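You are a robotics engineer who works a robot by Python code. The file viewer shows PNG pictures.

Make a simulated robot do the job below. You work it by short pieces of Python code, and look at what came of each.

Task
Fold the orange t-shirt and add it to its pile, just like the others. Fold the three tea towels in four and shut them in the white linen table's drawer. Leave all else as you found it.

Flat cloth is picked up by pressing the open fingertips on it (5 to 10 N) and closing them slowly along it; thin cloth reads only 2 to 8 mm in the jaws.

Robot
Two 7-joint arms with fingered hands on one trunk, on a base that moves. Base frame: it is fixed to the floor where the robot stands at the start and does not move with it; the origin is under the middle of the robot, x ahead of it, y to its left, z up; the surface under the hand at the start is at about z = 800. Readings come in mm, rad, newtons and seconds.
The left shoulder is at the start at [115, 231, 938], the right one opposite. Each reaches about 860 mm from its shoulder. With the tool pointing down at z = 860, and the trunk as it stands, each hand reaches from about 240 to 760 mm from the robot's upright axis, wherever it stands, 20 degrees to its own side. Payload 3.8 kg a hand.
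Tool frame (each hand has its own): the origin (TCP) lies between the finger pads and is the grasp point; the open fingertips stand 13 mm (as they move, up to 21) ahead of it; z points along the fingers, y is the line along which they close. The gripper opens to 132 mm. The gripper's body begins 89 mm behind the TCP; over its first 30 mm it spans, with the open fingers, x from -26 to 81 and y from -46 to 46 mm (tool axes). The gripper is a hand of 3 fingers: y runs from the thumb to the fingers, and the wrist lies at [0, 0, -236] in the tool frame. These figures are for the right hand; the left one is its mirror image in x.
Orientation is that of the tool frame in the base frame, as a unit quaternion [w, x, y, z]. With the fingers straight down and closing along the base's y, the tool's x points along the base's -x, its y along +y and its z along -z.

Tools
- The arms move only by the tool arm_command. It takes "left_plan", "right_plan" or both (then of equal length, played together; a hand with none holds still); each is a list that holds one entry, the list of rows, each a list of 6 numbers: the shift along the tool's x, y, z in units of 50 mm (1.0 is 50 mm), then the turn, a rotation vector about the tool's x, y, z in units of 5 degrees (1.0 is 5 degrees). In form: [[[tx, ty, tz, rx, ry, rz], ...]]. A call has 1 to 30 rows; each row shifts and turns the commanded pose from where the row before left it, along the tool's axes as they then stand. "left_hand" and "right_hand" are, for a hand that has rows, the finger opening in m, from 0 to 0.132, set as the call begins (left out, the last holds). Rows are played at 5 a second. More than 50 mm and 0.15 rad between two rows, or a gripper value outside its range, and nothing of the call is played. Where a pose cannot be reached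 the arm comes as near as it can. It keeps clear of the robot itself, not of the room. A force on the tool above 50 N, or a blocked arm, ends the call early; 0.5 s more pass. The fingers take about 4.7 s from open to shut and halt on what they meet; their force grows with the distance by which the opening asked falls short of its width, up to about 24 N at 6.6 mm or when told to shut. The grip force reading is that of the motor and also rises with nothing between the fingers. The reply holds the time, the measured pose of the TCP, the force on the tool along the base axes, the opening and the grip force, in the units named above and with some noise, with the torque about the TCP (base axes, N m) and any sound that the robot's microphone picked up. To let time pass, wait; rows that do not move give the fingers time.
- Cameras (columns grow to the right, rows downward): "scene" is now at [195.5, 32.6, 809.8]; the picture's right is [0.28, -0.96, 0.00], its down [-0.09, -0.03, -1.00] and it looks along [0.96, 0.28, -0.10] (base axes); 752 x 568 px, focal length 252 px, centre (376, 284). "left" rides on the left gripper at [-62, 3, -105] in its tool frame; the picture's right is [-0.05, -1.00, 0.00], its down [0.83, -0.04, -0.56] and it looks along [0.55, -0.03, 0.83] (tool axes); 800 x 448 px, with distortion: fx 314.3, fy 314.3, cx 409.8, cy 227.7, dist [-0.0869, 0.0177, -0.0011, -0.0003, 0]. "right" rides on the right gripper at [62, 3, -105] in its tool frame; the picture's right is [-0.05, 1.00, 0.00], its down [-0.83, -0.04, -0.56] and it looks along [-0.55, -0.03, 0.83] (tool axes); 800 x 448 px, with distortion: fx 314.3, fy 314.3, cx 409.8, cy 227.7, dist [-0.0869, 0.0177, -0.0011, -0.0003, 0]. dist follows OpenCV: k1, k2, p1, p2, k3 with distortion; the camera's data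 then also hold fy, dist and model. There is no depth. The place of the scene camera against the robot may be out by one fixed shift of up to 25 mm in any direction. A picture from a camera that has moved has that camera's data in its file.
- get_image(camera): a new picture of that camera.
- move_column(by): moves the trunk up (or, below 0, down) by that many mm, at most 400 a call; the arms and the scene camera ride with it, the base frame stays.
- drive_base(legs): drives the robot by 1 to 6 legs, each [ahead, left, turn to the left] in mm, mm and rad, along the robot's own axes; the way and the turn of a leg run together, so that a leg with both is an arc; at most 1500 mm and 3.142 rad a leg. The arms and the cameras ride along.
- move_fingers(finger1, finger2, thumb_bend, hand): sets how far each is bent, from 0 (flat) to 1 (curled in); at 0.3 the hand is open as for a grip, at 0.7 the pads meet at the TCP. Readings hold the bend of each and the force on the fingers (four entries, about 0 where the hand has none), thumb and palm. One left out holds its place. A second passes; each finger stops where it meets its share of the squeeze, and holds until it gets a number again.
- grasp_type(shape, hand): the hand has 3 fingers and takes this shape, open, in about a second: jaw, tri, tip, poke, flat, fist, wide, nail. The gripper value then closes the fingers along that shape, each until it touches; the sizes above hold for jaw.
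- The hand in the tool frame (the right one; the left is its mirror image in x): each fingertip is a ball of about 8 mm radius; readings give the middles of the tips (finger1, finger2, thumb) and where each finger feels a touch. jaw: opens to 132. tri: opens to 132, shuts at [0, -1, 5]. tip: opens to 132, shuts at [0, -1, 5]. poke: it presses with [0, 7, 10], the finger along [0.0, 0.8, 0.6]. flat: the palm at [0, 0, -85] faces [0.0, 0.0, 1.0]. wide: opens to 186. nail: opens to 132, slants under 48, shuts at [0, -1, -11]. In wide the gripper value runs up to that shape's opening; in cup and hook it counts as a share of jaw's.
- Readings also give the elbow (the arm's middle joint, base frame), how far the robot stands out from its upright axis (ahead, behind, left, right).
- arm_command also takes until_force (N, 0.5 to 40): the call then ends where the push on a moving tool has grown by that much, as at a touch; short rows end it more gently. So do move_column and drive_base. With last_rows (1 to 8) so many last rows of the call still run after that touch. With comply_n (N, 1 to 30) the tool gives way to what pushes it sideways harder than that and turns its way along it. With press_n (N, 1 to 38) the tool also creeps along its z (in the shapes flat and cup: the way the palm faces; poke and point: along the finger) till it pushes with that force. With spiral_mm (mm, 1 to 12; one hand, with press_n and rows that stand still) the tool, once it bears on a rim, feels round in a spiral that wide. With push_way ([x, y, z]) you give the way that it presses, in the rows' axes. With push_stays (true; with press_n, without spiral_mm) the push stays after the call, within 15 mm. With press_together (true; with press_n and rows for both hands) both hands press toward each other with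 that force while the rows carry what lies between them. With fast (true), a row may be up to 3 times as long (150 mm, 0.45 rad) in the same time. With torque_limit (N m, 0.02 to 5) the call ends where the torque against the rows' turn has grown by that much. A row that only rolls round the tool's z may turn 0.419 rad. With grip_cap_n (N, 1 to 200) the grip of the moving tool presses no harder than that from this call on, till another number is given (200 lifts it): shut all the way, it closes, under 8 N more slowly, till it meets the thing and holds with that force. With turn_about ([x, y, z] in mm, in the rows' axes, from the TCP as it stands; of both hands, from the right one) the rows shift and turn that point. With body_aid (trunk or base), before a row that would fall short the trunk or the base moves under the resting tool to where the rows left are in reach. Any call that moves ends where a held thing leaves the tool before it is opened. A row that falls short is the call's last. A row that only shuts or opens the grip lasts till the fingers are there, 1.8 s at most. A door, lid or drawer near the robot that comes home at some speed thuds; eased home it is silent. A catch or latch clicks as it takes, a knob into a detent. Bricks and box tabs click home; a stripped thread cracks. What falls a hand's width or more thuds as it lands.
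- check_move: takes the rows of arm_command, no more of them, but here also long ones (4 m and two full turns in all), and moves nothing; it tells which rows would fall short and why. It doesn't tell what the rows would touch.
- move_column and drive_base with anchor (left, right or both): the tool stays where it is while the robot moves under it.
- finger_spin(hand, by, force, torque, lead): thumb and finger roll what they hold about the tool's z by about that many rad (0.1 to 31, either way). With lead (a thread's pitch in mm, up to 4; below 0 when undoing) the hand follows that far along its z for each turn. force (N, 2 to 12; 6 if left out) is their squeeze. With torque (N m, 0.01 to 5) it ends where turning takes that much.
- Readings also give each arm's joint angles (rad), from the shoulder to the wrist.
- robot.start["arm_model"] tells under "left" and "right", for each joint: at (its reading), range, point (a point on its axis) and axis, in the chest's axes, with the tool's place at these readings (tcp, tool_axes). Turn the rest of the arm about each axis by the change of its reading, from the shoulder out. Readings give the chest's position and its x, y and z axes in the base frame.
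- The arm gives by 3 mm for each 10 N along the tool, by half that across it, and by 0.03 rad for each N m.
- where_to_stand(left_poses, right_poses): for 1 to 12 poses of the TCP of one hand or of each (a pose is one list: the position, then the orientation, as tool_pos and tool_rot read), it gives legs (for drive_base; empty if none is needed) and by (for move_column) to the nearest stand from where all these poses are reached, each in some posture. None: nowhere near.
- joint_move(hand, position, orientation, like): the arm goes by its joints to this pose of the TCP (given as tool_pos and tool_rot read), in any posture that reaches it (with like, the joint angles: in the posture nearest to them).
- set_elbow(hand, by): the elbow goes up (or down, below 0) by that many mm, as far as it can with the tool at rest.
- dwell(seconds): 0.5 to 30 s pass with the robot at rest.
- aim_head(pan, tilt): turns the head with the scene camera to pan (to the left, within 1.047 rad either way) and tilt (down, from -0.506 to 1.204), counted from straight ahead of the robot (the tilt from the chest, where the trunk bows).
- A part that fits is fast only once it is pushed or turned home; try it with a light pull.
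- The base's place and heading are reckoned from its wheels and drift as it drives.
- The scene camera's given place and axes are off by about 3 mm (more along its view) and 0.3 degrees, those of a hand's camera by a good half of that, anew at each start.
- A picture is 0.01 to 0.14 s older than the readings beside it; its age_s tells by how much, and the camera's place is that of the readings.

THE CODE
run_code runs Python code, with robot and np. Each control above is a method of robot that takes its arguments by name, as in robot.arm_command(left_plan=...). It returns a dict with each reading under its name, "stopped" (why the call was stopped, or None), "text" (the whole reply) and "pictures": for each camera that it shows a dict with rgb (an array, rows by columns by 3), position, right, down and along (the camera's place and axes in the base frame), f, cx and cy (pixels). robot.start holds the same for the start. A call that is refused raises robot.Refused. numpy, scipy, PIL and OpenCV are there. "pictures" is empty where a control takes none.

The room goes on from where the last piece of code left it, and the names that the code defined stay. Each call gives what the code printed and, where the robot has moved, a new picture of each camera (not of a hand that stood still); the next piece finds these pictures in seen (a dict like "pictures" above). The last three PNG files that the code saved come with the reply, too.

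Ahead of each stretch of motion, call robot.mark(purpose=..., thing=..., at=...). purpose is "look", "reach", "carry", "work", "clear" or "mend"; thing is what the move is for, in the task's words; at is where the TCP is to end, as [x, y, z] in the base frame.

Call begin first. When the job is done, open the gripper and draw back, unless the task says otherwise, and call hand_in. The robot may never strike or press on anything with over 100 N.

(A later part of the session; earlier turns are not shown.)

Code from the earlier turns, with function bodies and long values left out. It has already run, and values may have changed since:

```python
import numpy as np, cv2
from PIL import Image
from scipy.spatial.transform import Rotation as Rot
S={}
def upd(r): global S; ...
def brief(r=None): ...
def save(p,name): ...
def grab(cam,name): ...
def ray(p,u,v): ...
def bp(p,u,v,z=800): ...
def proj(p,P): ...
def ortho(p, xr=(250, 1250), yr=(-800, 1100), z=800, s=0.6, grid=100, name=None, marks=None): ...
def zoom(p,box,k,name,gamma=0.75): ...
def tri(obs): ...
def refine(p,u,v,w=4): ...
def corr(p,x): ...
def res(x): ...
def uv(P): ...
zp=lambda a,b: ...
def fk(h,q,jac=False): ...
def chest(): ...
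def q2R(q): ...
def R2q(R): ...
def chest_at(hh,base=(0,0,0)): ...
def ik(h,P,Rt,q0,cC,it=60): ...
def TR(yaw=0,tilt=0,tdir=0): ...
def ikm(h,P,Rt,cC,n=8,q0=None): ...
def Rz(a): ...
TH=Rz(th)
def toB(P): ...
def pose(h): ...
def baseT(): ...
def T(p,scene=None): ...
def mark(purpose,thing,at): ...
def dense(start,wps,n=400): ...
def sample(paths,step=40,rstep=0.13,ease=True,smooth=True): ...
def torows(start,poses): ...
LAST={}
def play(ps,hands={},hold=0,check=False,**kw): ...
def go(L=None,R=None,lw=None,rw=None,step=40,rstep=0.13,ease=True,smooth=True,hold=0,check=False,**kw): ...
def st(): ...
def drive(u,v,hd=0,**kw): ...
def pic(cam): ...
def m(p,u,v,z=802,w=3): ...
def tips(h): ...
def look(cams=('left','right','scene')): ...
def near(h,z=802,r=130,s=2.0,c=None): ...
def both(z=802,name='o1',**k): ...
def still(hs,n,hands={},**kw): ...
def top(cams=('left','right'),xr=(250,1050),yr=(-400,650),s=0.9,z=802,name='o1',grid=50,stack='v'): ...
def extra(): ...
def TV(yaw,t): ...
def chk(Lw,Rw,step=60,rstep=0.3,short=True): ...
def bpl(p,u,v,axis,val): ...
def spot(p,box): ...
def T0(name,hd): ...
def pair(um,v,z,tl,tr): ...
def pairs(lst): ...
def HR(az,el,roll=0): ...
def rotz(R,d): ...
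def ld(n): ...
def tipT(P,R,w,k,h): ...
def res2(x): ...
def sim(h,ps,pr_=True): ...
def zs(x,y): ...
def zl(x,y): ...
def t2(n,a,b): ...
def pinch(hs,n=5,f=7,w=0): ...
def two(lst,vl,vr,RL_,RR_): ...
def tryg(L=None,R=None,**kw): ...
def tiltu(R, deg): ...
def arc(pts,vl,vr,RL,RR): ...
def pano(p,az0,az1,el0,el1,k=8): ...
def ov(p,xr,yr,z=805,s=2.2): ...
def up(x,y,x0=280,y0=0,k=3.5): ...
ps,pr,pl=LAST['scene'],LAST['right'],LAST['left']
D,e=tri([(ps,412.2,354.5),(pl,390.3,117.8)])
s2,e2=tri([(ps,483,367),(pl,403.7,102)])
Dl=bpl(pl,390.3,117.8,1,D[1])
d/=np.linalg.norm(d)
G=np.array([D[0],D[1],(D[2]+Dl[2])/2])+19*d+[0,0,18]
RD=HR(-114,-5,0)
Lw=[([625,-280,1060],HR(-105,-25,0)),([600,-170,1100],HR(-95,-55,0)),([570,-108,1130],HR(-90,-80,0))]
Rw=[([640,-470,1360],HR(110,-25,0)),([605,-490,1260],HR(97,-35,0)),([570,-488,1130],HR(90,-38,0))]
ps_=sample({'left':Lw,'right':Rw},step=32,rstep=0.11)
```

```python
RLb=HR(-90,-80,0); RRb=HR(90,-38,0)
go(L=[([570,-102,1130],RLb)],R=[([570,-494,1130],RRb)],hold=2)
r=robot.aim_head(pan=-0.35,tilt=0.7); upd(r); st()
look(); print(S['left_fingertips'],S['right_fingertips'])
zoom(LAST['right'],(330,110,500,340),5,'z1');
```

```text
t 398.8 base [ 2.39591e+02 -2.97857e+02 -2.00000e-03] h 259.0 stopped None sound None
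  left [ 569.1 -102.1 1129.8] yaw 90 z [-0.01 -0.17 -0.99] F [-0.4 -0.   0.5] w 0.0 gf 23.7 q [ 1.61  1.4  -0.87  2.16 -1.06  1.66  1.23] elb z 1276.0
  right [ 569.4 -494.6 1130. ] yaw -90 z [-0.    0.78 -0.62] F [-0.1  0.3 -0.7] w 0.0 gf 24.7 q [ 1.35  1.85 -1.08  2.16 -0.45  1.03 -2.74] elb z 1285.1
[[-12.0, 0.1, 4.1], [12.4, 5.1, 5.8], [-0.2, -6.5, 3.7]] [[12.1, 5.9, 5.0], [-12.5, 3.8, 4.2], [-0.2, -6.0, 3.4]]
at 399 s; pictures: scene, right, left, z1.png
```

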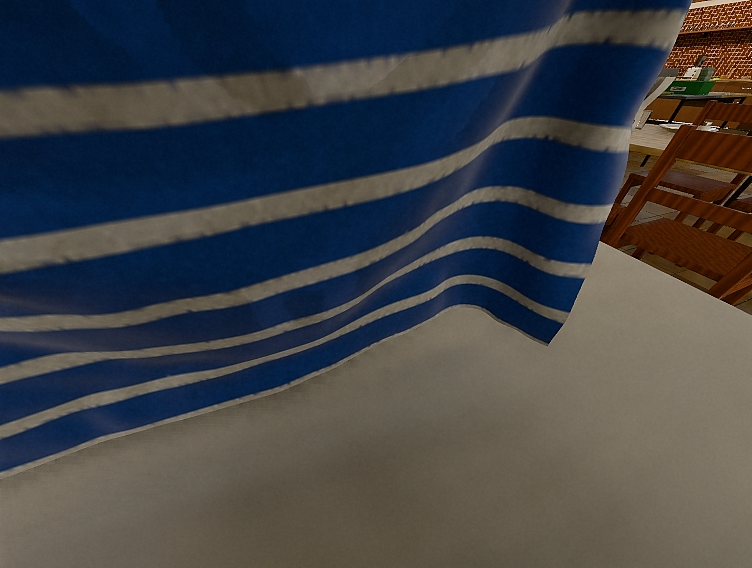

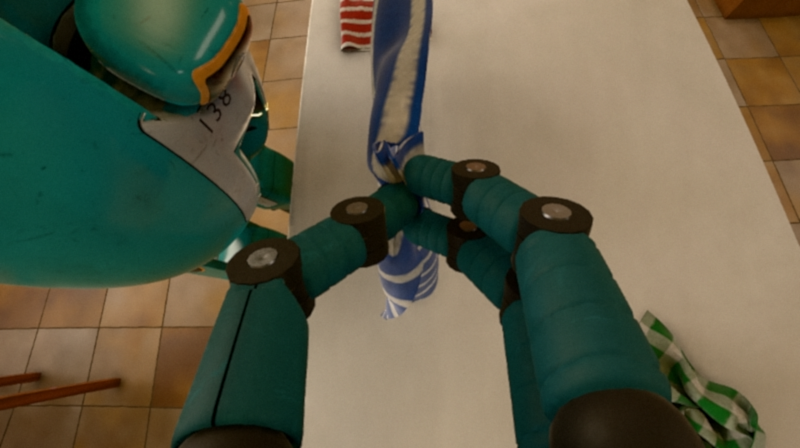

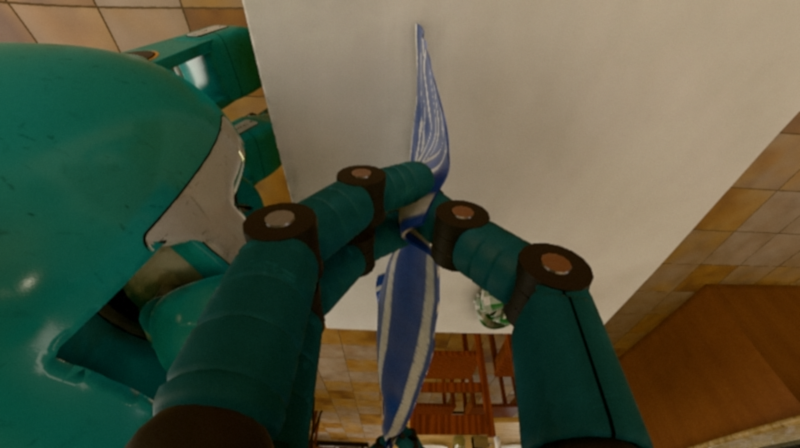

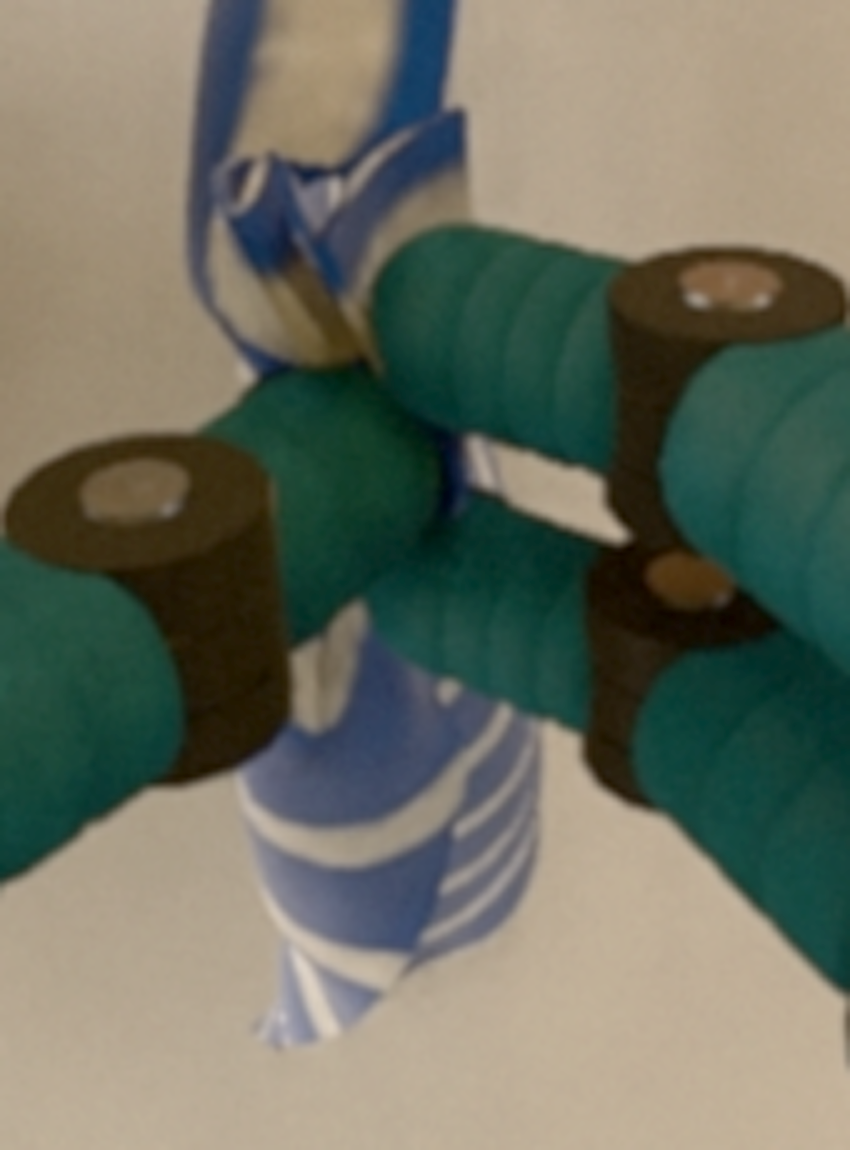

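```python
ps,pr,pl=LAST['scene'],LAST['right'],LAST['left']
print('B',tri([(ps,548,344),(pr,385,319)]))
print('C',[bpl(pl,418,24,1,v).tolist() for v in(-75,-85,-95)])
for px in((0,475),(140,432),(290,385),(465,306)): print([bpl(ps,*px,0,u).tolist() for u in(560,575,590)])
```

```text
B (array([ 523.18115537, -525.56803271,  844.96501134]), [array([-0.2, -0.1]), array([-0.1,  0.1])])
C [[572.0, -75.0, 923.0], [573.0, -85.0, 865.0], [574.0, -95.0, 807.0]]
[[560.0, -147.0, 846.0], [575.0, -121.0, 822.0], [590.0, -95.0, 797.0]]
[[560.0, -216.0, 845.0], [575.0, -199.0, 821.0], [590.0, -182.0, 796.0]]
[[560.0, -311.0, 845.0], [575.0, -307.0, 821.0], [590.0, -303.0, 796.0]]
[[560.0, -457.0, 880.0], [575.0, -473.0, 860.0], [590.0, -489.0, 840.0]]
at 399 s; pictures: none, as the robot has not moved
```

```python
Lw,Rw=two([(582,1110),(632,1092),(692,1056),(760,994),(830,925)],-99,-497,RLb,RRb)
mark('work','blue tea towel',[830,-99,925])
r=tryg(L=Lw,R=Rw,step=[16,20,28,32,32],hold=1); st(); extra()
look()
top(('scene',),xr=(450,950),yr=(-700,50),s=1.5,name='o1')
```

```text
14 rows; right hand would fall short: row 14 (row 14: joint 7 at its end (1 is at the shoulder); short by 4.0 mm and 0.0 rad; another posture of the arm reaches the last pose; with body_aid the robot looks for a place from which the rows are in reach)
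left fingertips at the last pose, as now bent (base frame): [[835.0, 25.0, 919.0], [834.0, 1.0, 922.0], [843.0, 15.0, 922.0]]
right fingertips at the last pose, as now bent (base frame): [[895.0, -368.0, 931.0], [895.0, -384.0, 913.0], [884.0, -379.0, 923.0]]
NOT RUN
t 398.8 base [ 2.39591e+02 -2.97857e+02 -2.00000e-03] h 259.0 stopped None sound None
  left [ 569.1 -102.1 1129.8] yaw 90 z [-0.01 -0.17 -0.99] F [-0.4 -0.   0.5] w 0.0 gf 23.7 q [ 1.61  1.4  -0.87  2.16 -1.06  1.66  1.23] elb z 1276.0
  right [ 569.4 -494.6 1130. ] yaw -90 z [-0.    0.78 -0.62] F [-0.1  0.3 -0.7] w 0.0 gf 24.7 q [ 1.35  1.85 -1.08  2.16 -0.45  1.03 -2.74] elb z 1285.1
   >> stops so far: 1
at 400 s; pictures: scene, o1.png
```

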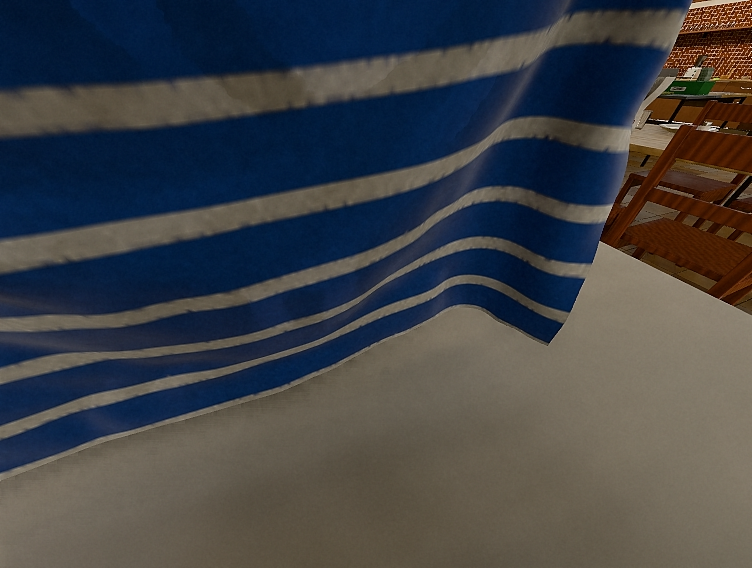

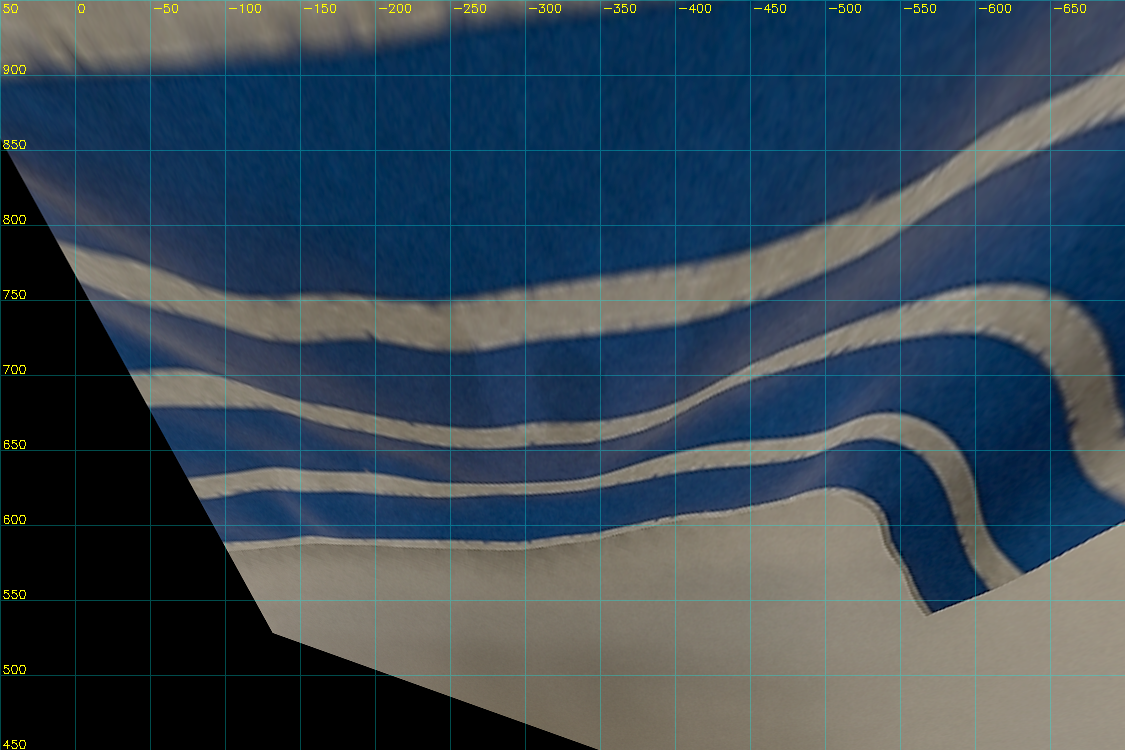

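```python
def yawz(R,deg): return Rot.from_rotvec([0,0,np.radians(deg)]).as_matrix()@R
def simp(h,wps,pr_=False):
    q=S[h+'_joint angles']; cC=chest(); out=[]
    ps=sample({h:wps})[h]
    for P,R in ps:
        q,e=ik(h,toB(P),TH@R,q,cC); out.append((q.copy(),e))
    qs=np.array([o[0] for o in out]); print('  maxerr',round(max(o[1] for o in out),1),'qmin',qs.min(0).round(2),'qmax',qs.max(0).round(2),'end',qs[-1].round(2))
for t1,y1 in((0,0),(15,0),(-15,0),(0,-12),(15,-12)):
    print(t1,y1); simp('right',[([692,-497,1056],RRb),([830,-497,925],yawz(tiltu(RRb,t1),y1))])
for t2,y2 in((0,0),(-20,0),(-35,0),(-20,-10)):
    print('fold',t2,y2); simp('right',[([692,-497,1056],RRb),([830,-497,925],yawz(RRb,-10)),([720,-497,925],RRb),([640,-497,832],yawz(tiltu(RRb,t2),y2))])
```

```text
0 0
  maxerr 6.4 qmin [ 1.03  0.63 -1.19  0.88 -1.57  1.03 -2.97] qmax [ 1.35  1.8  -0.21  2.11 -0.48  1.63 -2.74] end [ 1.03  0.63 -0.21  0.88 -1.57  1.63 -2.97]
15 0
  maxerr 9.5 qmin [ 1.22  0.58 -1.23  0.48 -1.57  1.03 -2.97] qmax [ 1.35  1.8  -0.28  2.11 -0.48  1.77 -2.74] end [ 1.22  0.58 -0.28  0.48 -1.57  1.77 -2.97]
-15 0
  maxerr 48.0 qmin [ 0.79  0.6  -1.17  1.16 -1.72  1.03 -2.97] qmax [ 1.35  1.8  -0.    2.11 -0.48  1.55 -2.74] end [ 0.79  0.6  -0.    1.16 -1.72  1.55 -2.97]
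0 -12
  maxerr 0.0 qmin [ 1.22  1.04 -1.23  1.13 -0.71  1.   -2.97] qmax [ 1.35  1.8  -1.09  2.11 -0.48  1.07 -2.74] end [ 1.22  1.04 -1.18  1.13 -0.71  1.01 -2.97]
15 -12
  maxerr 0.1 qmin [ 1.3   0.9  -1.27  0.81 -0.61  1.03 -2.9 ] qmax [ 1.35  1.8  -1.09  2.11 -0.48  1.29 -2.74] end [ 1.31  0.9  -1.27  0.81 -0.59  1.29 -2.9 ]
fold 0 0
  maxerr 0.1 qmin [ 0.56  0.99 -1.22  1.07 -1.06  0.97 -2.97] qmax [ 1.35  1.79 -0.71  2.11 -0.48  1.13 -2.74] end [ 0.56  1.15 -0.71  1.69 -1.06  1.   -2.97]
fold -20 0
  maxerr 48.2 qmin [ 0.17  0.75 -1.22  1.07 -1.57  0.92 -2.97] qmax [ 1.35  1.79 -0.07  2.11 -0.48  1.31 -2.74] end [ 0.17  1.04 -0.33  1.87 -1.41  0.92 -2.97]
fold -35 0
  maxerr 83.9 qmin [ 0.    0.73 -1.21  1.08 -1.74  0.26 -2.97] qmax [ 1.35  1.79  0.    2.11 -0.48  1.28 -2.74] end [ 0.29  1.43 -0.75  2.05 -1.46  0.26 -2.97]
fold -20 -10
  maxerr 0.2 qmin [ 0.34  0.99 -1.22  1.07 -1.28  0.5  -2.97] qmax [ 1.35  1.79 -0.67  2.11 -0.48  1.13 -2.74] end [ 0.34  1.26 -0.67  1.97 -1.28  0.5  -2.97]
at 400 s; pictures: none, as the robot has not moved
```

```python
pts=[(582,1110,0),(632,1092,.2),(692,1056,.45),(760,994,.75),(830,925,1)]
Lw=[([u,-99,z],tiltu(RLb,8*s)) for u,z,s in pts]; Rw=[([u,-497,z],yawz(tiltu(RRb,12*s),-12*s)) for u,z,s in pts]
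mark('work','blue tea towel',[830,-99,925])
r=tryg(L=Lw,R=Rw,step=[16,20,28,32,32],hold=1); st(); extra()
look()
top(('scene',),xr=(450,950),yr=(-700,50),s=1.5,name='o1')
```

```text
14 rows; every row is in reach
left fingertips at the last pose, as now bent (base frame): [[834.0, 25.0, 920.0], [833.0, 1.0, 923.0], [842.0, 14.0, 921.0]]
right fingertips at the last pose, as now bent (base frame): [[898.0, -370.0, 930.0], [891.0, -385.0, 912.0], [884.0, -378.0, 924.0]]
t 403.7 base [ 2.39492e+02 -2.97843e+02 -2.00000e-03] h 259.0 stopped None sound None
  left [831.1 -98.5 926.3] yaw 90 z [-0.13 -0.18 -0.98] F [-0.3 -0.1  0.6] w 0.0 gf 24.5 q [ 1.5   0.68 -1.17  0.8  -1.44  1.59  0.42] elb z 1168.0
  right [ 831. -497.  925.] yaw -102 z [ 0.05  0.8  -0.6 ] F [-0.6  0.5  0. ] w 0.0 gf 23.6 q [ 1.3   0.94 -1.29  0.88 -0.58  1.22 -2.93] elb z 1139.1
   >> stops so far: 1
at 404 s; pictures: scene, right, left, o1.png
```

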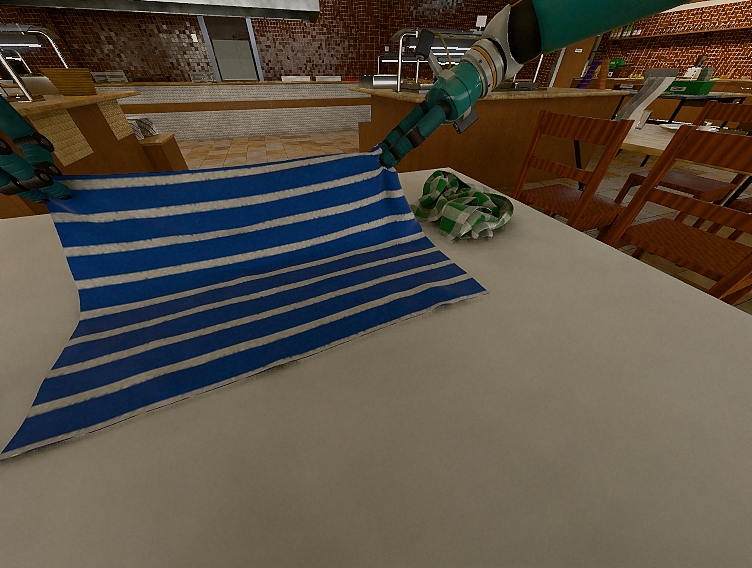

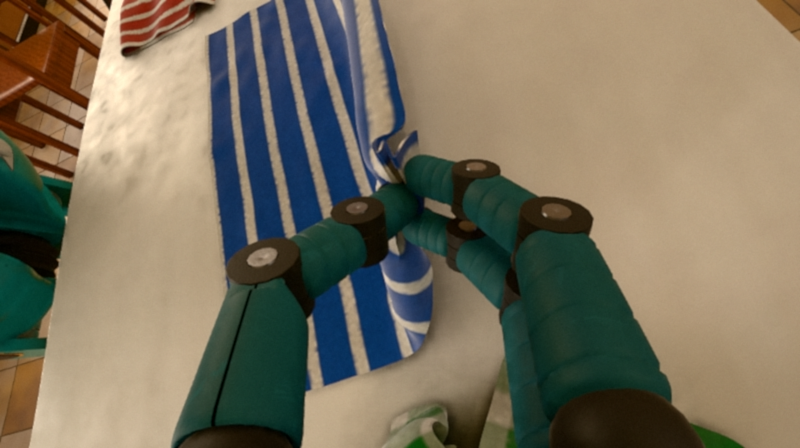

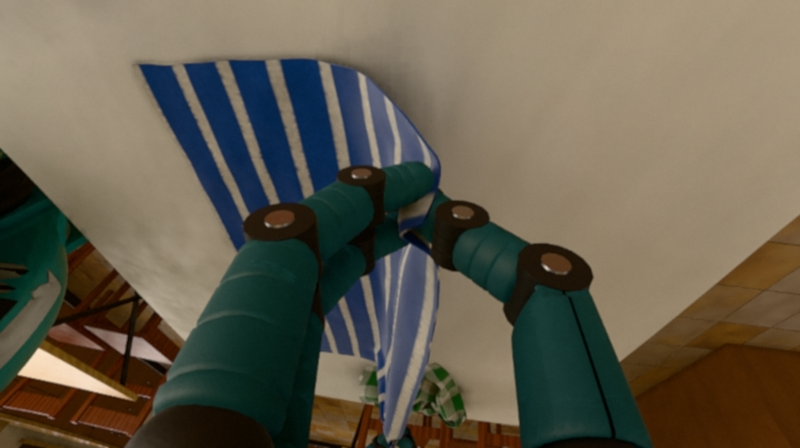

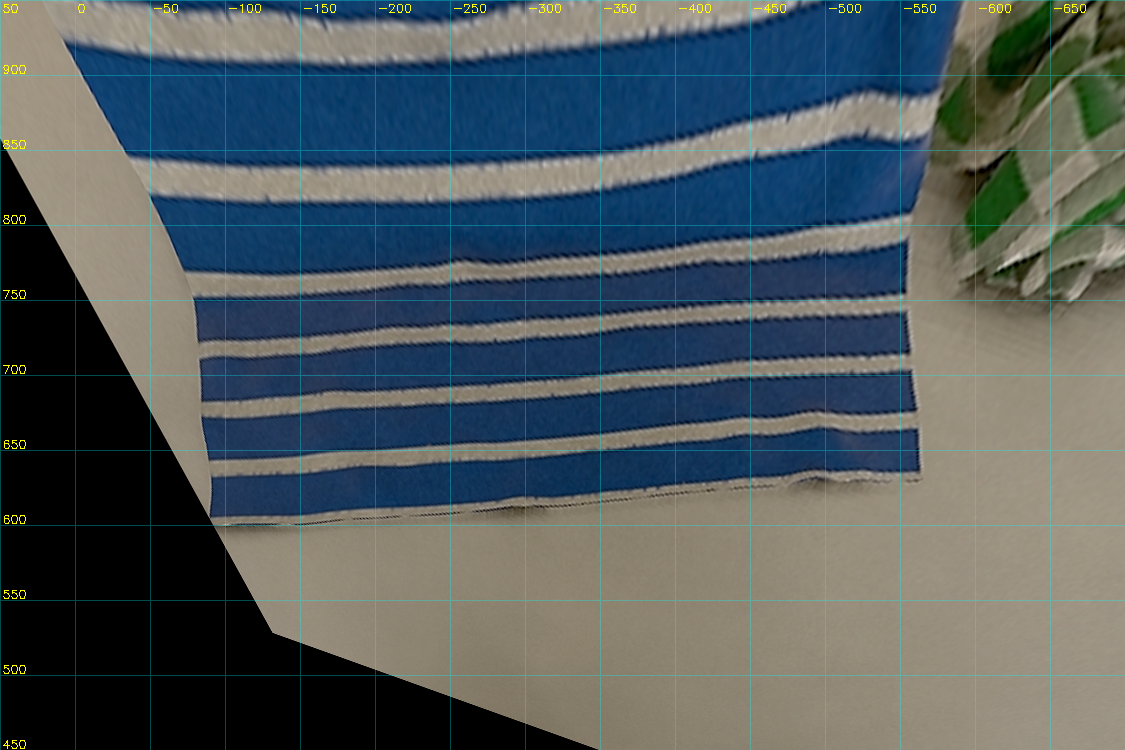

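```python
print(m(LAST['left'],136,64,w=0))
Lw=[([790,-102,928],tiltu(RLb,0)),([740,-105,928],tiltu(RLb,-10)),([685,-108,900],tiltu(RLb,-22)),([650,-110,860],tiltu(RLb,-31)),([632,-112,826],tiltu(RLb,-35))]
Rw=[([u,v,z],yawz(tiltu(RRb,t),-11)) for u,v,z,t in((803,-499,926,6),(765,-501,928,-1),(714,-504,900,-10),(679,-507,860,-16),(661,-509,829,-19))]
mark('work','blue tea towel',[632,-112,826])
r=tryg(L=Lw,R=Rw,step=28,hold=1); st(); extra()
look()
top(('scene',),xr=(450,950),yr=(-700,50),s=1.5,name='o1')
```

```text
[602. -93.]
10 rows; every row is in reach
left fingertips at the last pose, as now bent (base frame): [[643.0, -16.0, 821.0], [641.0, -40.0, 820.0], [648.0, -27.0, 826.0]]
right fingertips at the last pose, as now bent (base frame): [[727.0, -405.0, 838.0], [731.0, -421.0, 820.0], [718.0, -413.0, 826.0]]
t 407.1 base [ 2.39591e+02 -2.97857e+02 -2.00000e-03] h 259.0 stopped None sound None
  left [ 631.  -113.1  826.4] yaw 90 z [ 0.56 -0.17 -0.81] F [-0.6  0.2  0.2] w 0.0 gf 24.3 q [ 0.87  1.2  -1.28  2.38 -2.76  1.14  1.57] elb z 1095.0
  right [ 661.3 -509.8  829.8] yaw -101 z [ 0.35  0.73 -0.59] F [-0.8  0.5 -0.3] w 0.0 gf 24.0 q [ 0.38  1.24 -0.66  1.89 -1.23  0.55 -3.  ] elb z 1063.8
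   >> stops so far: 1
at 408 s; pictures: scene, right, left, o1.png
```

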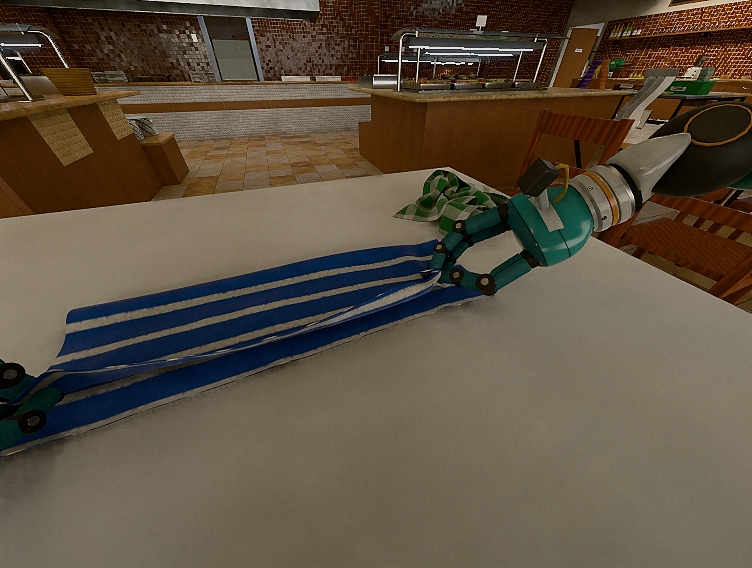

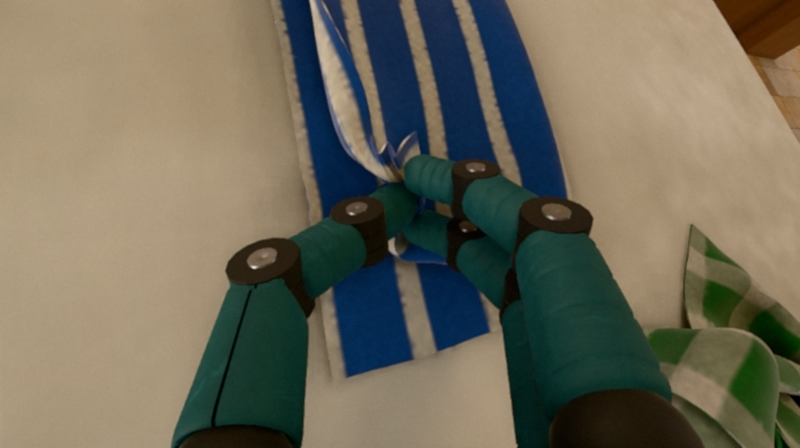

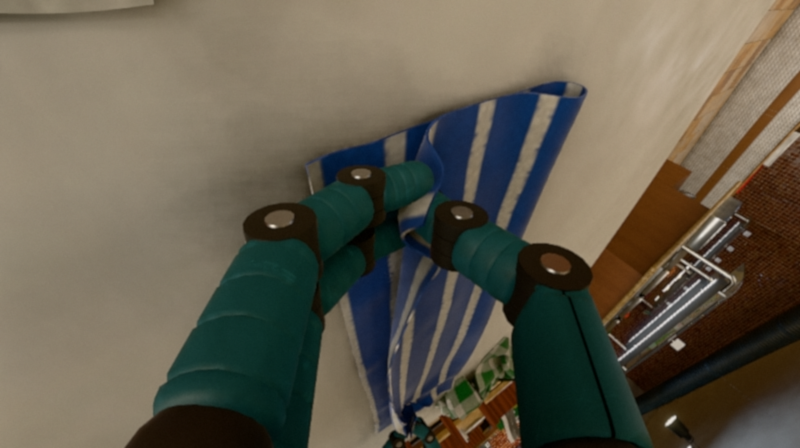

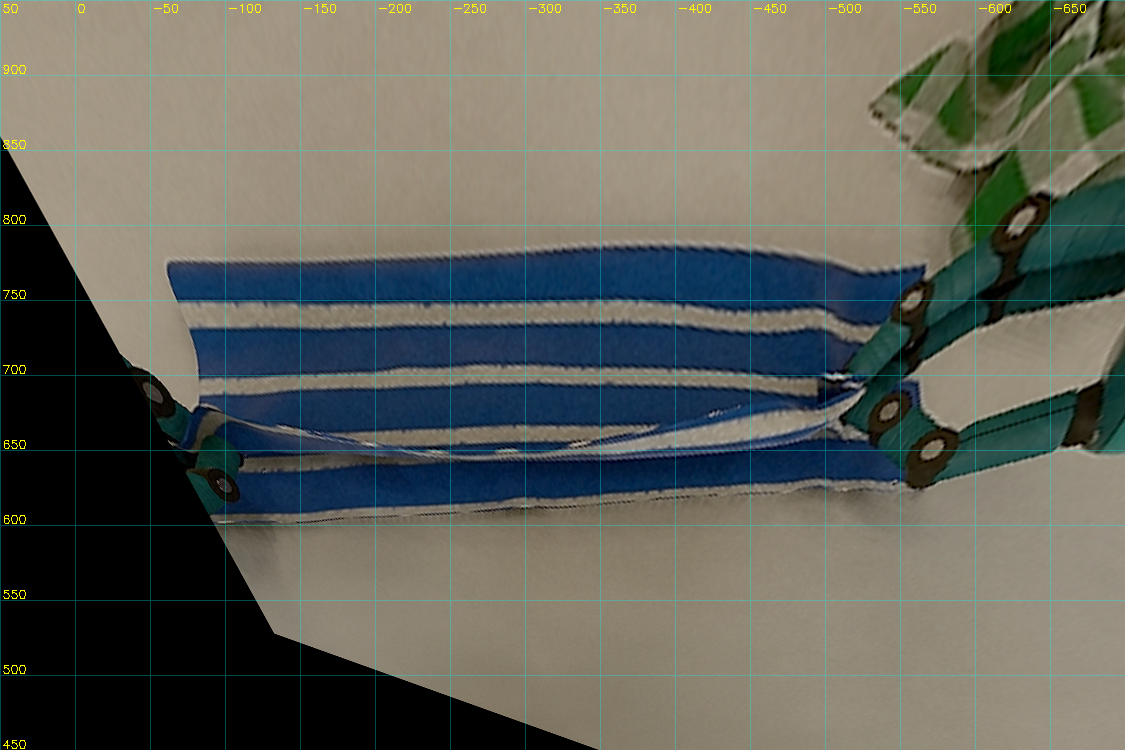

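```python
zoom(LAST['scene'],(0,220,520,460),3,'z1');
zoom(LAST['right'],(280,0,580,400),2.5,'z2');
Image.fromarray(cv2.resize(LAST['left']['rgb'][::-1,::-1][:380,200:520],None,fx=3,fy=3,interpolation=cv2.INTER_CUBIC)).save('z3.png')
```

```text
at 408 s; pictures: z1.png, z2.png, z3.png
```

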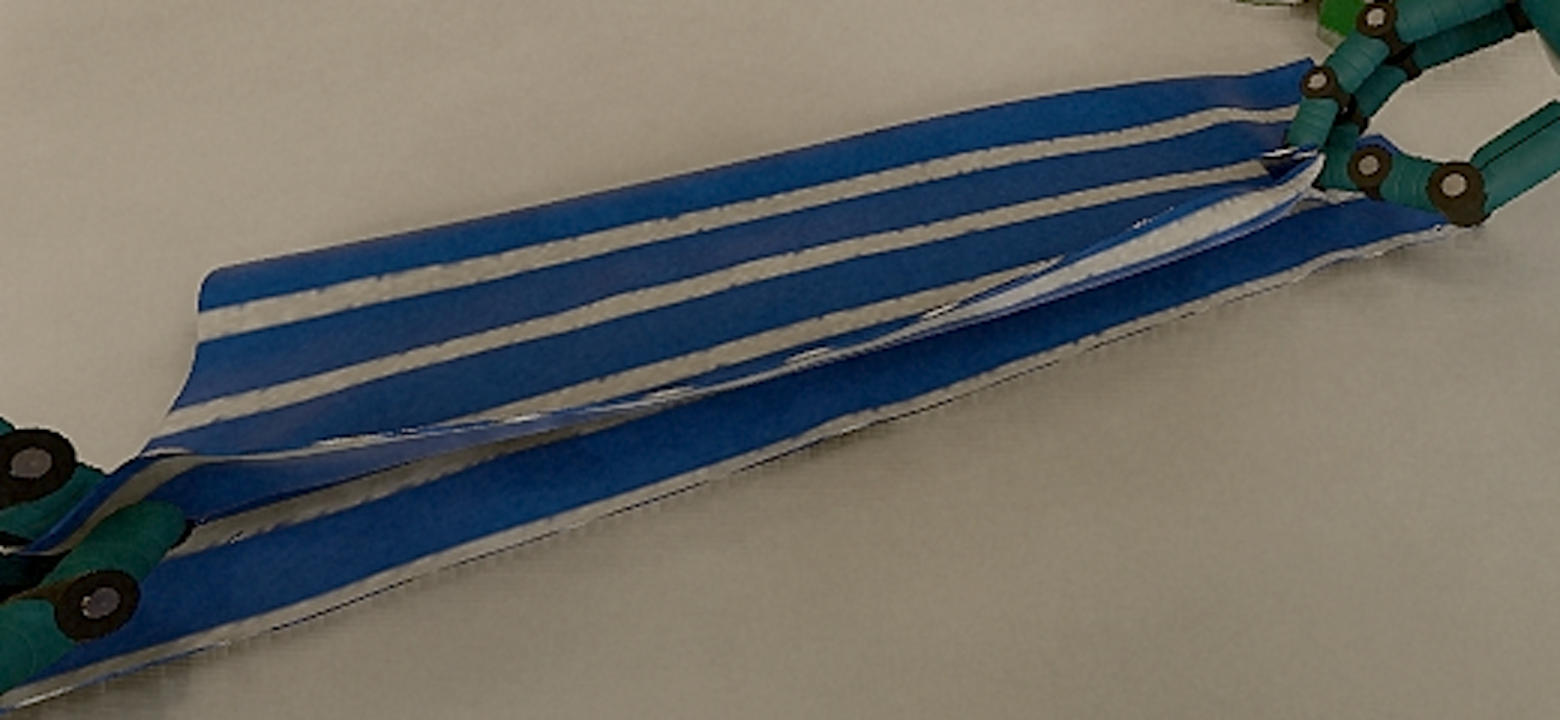

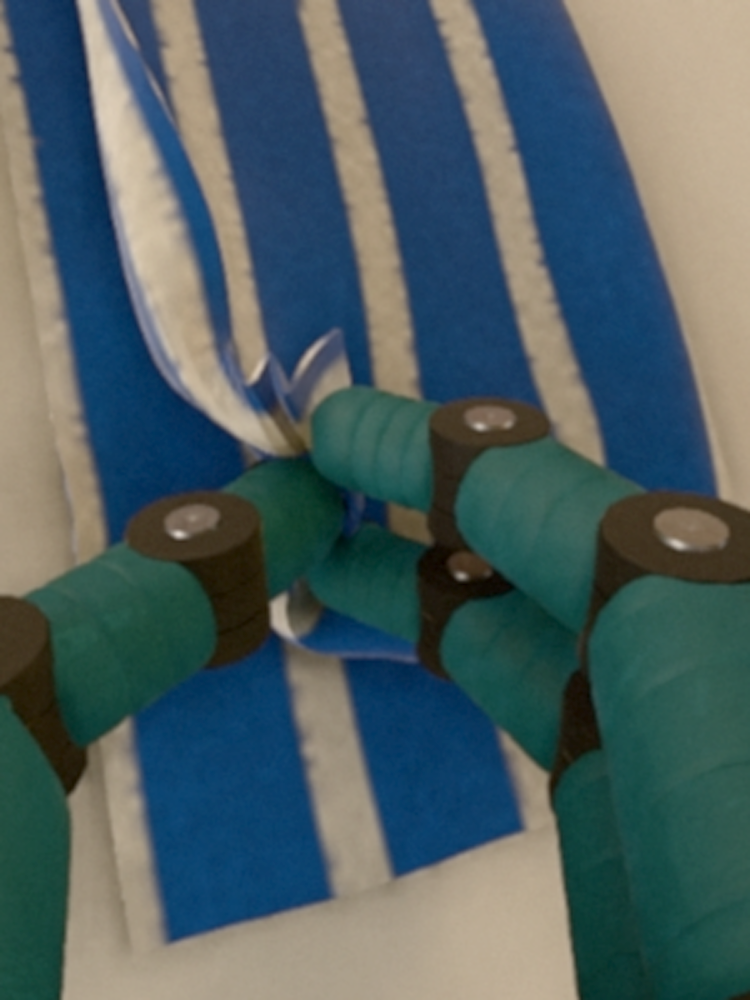

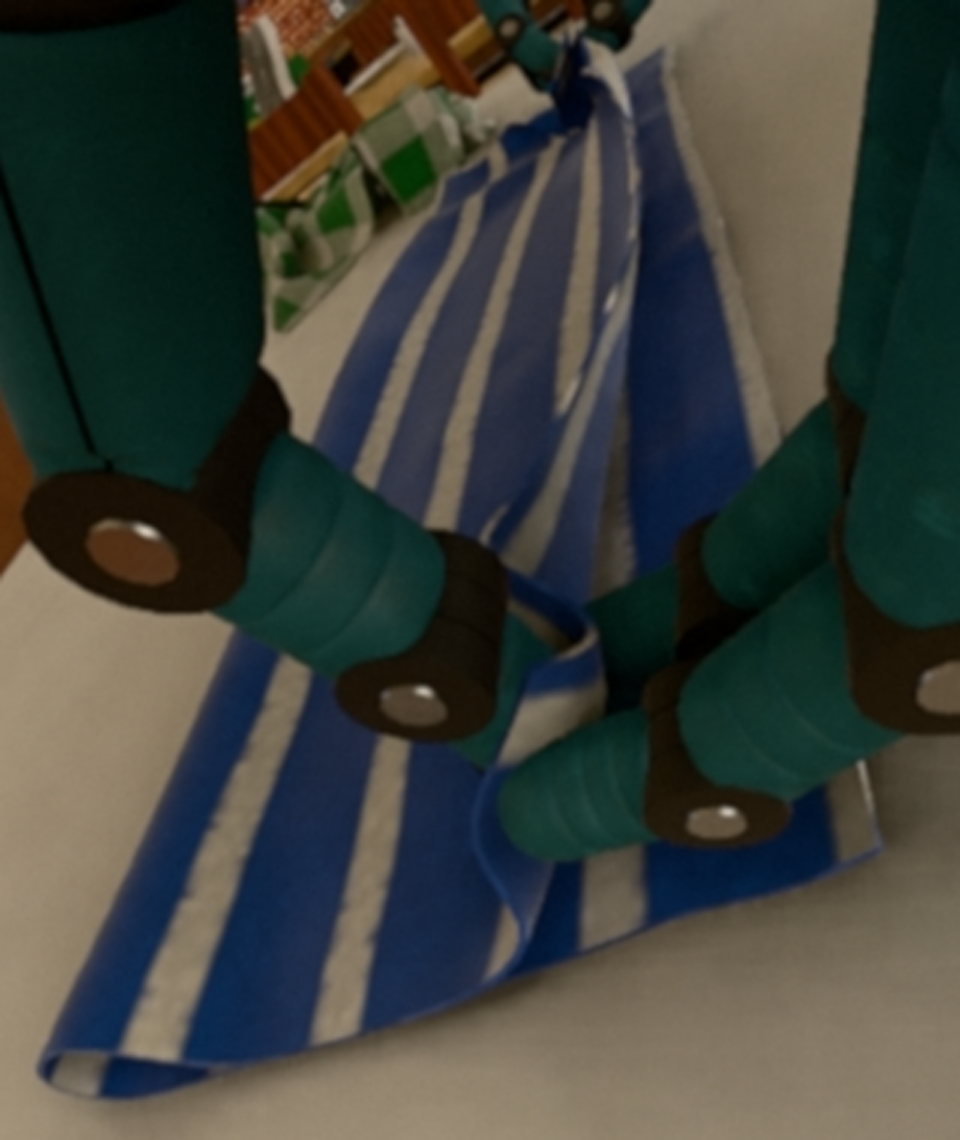

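```python
mark('clear','blue tea towel',[575,-95,900])
go(L=[([629,-112,830],tiltu(RLb,-33))],R=[([659,-510,832],yawz(tiltu(RRb,-17),-11))],lw=26,rw=26,hold=3)
Lw=[([588,-110,831],tiltu(RLb,-22)),([575,-95,905],tiltu(RLb,-4))]
Rw=[([620,-520,833],yawz(tiltu(RRb,-8),-11)),([615,-565,905],yawz(RRb,-20))]
r=tryg(L=Lw,R=Rw,step=[14,30]); st(); extra()
look()
top(('scene',),xr=(450,950),yr=(-700,50),s=1.5,name='o1')
```

```text
7 rows; every row is in reach
left fingertips at the last pose, as now bent (base frame): [[561.0, -9.0, 896.0], [564.0, -33.0, 900.0], [606.0, -15.0, 902.0]]
right fingertips at the last pose, as now bent (base frame): [[708.0, -470.0, 911.0], [705.0, -485.0, 892.0], [664.0, -469.0, 902.0]]
t 410.9 base [ 2.39605e+02 -2.97758e+02 -2.00000e-03] h 259.0 stopped None sound None
  left [574.7 -95.3 904.8] yaw 90 z [ 0.07 -0.17 -0.98] F [-0.3  0.3  0.4] w 27.0 gf 0.1 q [ 1.19  1.36 -1.17  2.35 -1.72  1.23  1.26] elb z 1187.2
  right [ 614.1 -564.5  904.4] yaw -110 z [ 0.27  0.74 -0.62] F [-0.5  0.1  0.2] w 26.7 gf 0.1 q [ 0.2   1.55 -0.44  2.02 -0.86  0.66 -2.82] elb z 1156.1
   >> stops so far: 1
at 411 s; pictures: scene, right, left, o1.png
```

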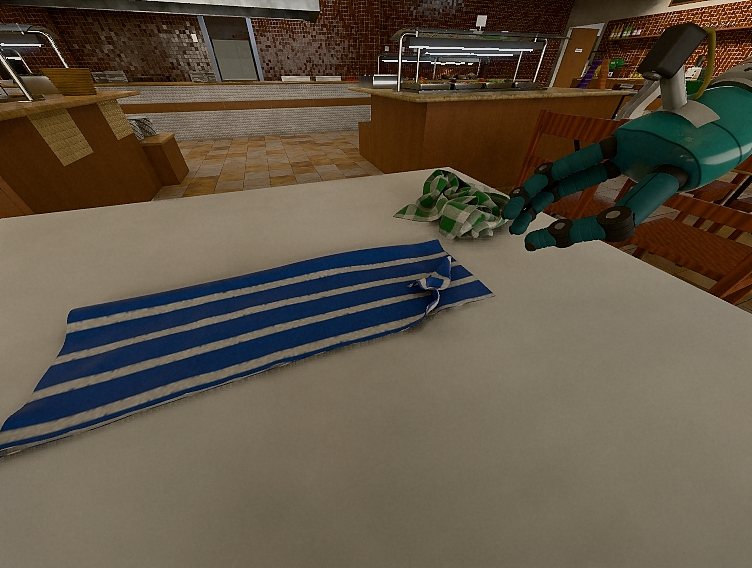

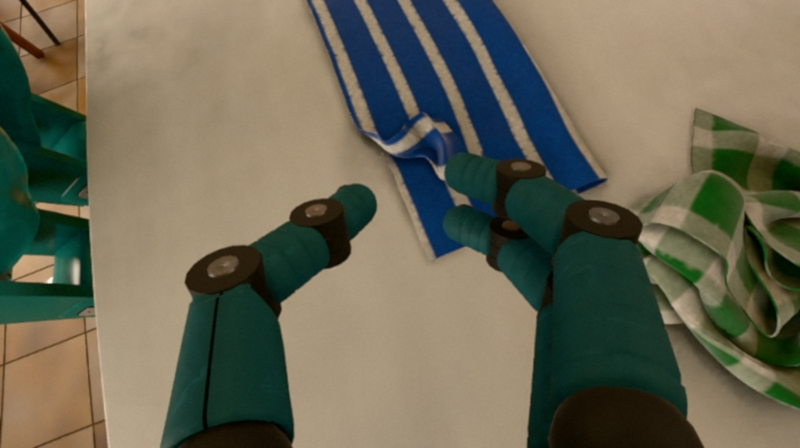

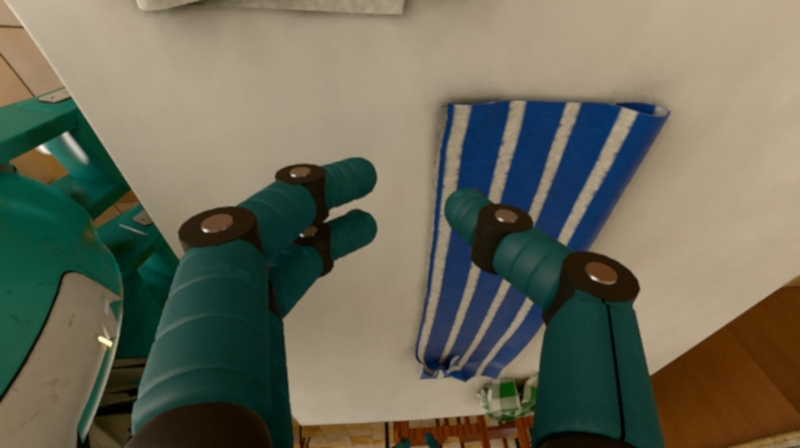

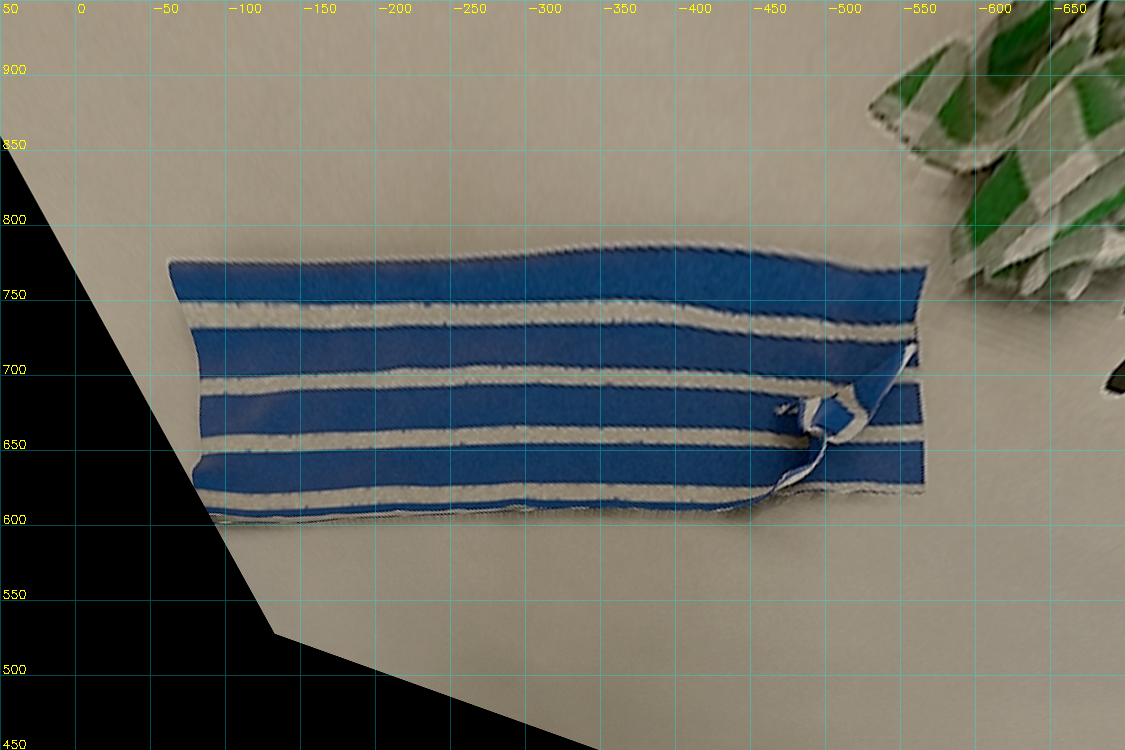

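```python
print(m(LAST['left'],447,102,z=805,w=0),m(LAST['left'],668,112,z=808,w=0),m(LAST['right'],432,260,w=0),m(LAST['right'],606,180,z=808,w=0))
Lw=[([665,-280,885],TR(20)),([691,-327,826],TR(2))]
mark('reach','blue tea towel',[691,-327,815])
r=tryg(L=Lw,lw=64,step=[42,25],rstep=0.14); st(); extra()
look(['left','scene'])
print(tips('left'))
```

```text
[605. -92.] [760. -89.] [ 624. -566.] [ 766. -562.]
13 rows; every row is in reach
left fingertips at the last pose, as now bent (base frame): [[736.0, -209.0, 821.0], [713.0, -213.0, 821.0], [732.0, -254.0, 822.0]]
t 413.9 base [ 2.39591e+02 -2.97857e+02 -2.00000e-03] h 259.0 stopped None sound None
  left [ 690.5 -327.4  825.2] yaw 2 z [ 0.  0. -1.] F [-0.5  0.2  0.6] w 63.8 gf 0.1 q [ 1.49  0.39 -1.41  1.38 -1.74  1.38 -0.24] elb z 1124.1
  right [ 614.4 -564.4  905. ] yaw -110 z [ 0.27  0.74 -0.62] F [-0.2  0.  -0.4] w 26.7 gf 0.0 q [ 0.2   1.54 -0.44  2.02 -0.86  0.67 -2.83] elb z 1156.1
   >> stops so far: 1
[[ 701.74040523 -286.86224105  820.48214171]
 [ 677.25661932 -287.77559072  820.47772815]
 [ 691.7130613  -368.48988526  820.9181151 ]]
at 414 s; pictures: scene, left
```

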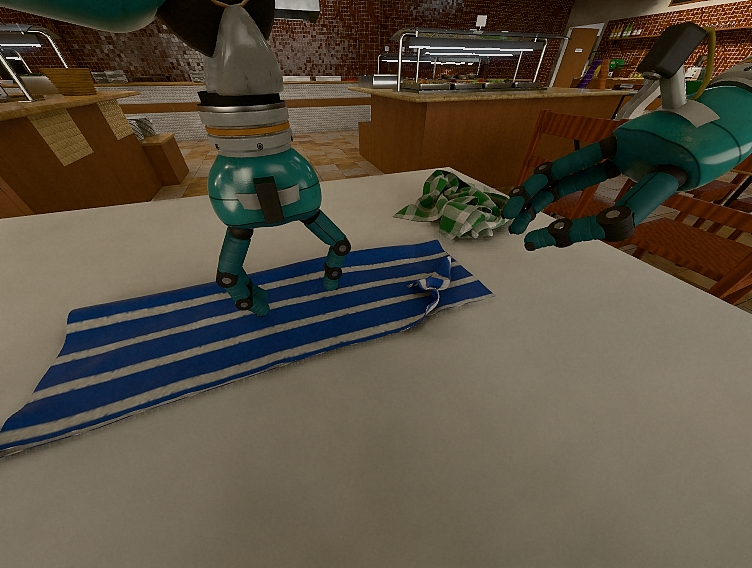

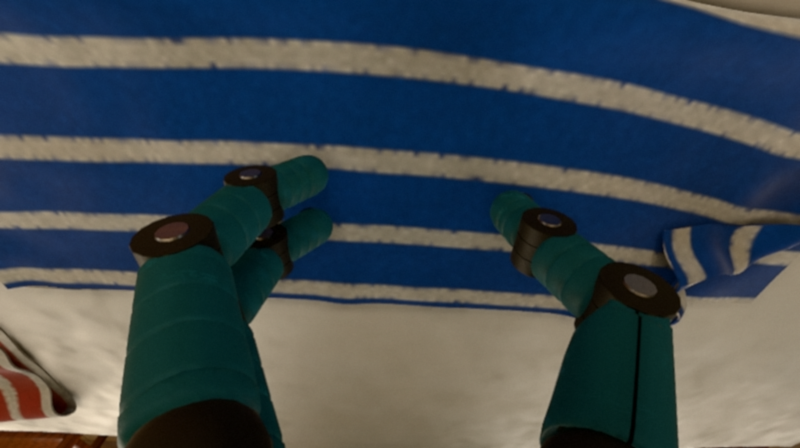

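```python
mark('work','blue tea towel',[691,-327,1045])
pinch(['left'],n=10,f=7); extra()
ft=np.array(S['left_fingertips']); gap=ft[:2,1].mean()-ft[2,1]; print('gap',gap)
if gap>9:
    r=tryg(L=[[691,-327,850],[691,-327,1045]],step=[14,32],hold=3); st(); extra()
look()
print(S['left_fingertips'])
a=zoom(LAST['scene'],(130,0,430,340),3,'z1')
Image.fromarray(LAST['right']['rgb']).save('h1.png')
```

```text
pressed [(np.float64(813.4), 8.4)]
t 422.4 base [ 2.39591e+02 -2.97857e+02 -2.00000e-03] h 259.0 stopped None sound None
  left [ 690.7 -328.2  813.6] yaw 2 z [ 0. -0. -1.] F [0.4 0.6 6.9] w 0.0 gf 23.6 q [ 1.47  0.37 -1.42  1.36 -1.75  1.36 -0.24] elb z 1117.1
  right [ 614.1 -564.4  905. ] yaw -110 z [ 0.27  0.74 -0.62] F [ 0.   0.1 -0.1] w 26.7 gf 0.0 q [ 0.2   1.54 -0.44  2.01 -0.86  0.67 -2.83] elb z 1156.1
[[-11.7, 8.3, 4.7], [11.5, 8.0, 5.0], [0.4, -6.8, 4.0]]
   >> stops so far: 1
gap 14.95
10 rows; every row is in reach
left fingertips at the last pose, as now bent (base frame): [[740.0, -221.0, 1037.0], [716.0, -225.0, 1037.0], [730.0, -236.0, 1038.0]]
t 425.3 base [ 2.39591e+02 -2.97857e+02 -2.00000e-03] h 259.0 stopped None sound None
  left [ 691.1 -326.3 1041.7] yaw 2 z [-0.  0. -1.] F [0.  0.2 0.1] w 0.0 gf 24.2 q [ 1.79  0.51 -1.2   1.45 -1.46  1.68 -0.21] elb z 1241.1
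  right [ 614.5 -564.3  905.1] yaw -110 z [ 0.27  0.74 -0.62] F [ 0.2  0.2 -0.1] w 26.7 gf 0.0 q [ 0.2   1.54 -0.44  2.02 -0.86  0.67 -2.83] elb z 1156.1
   >> stops so far: 1
[[-11.7, 8.3, 4.7], [11.5, 8.0, 5.0], [0.4, -6.8, 4.0]]
at 426 s; pictures: scene, left, z1.png, h1.png
```

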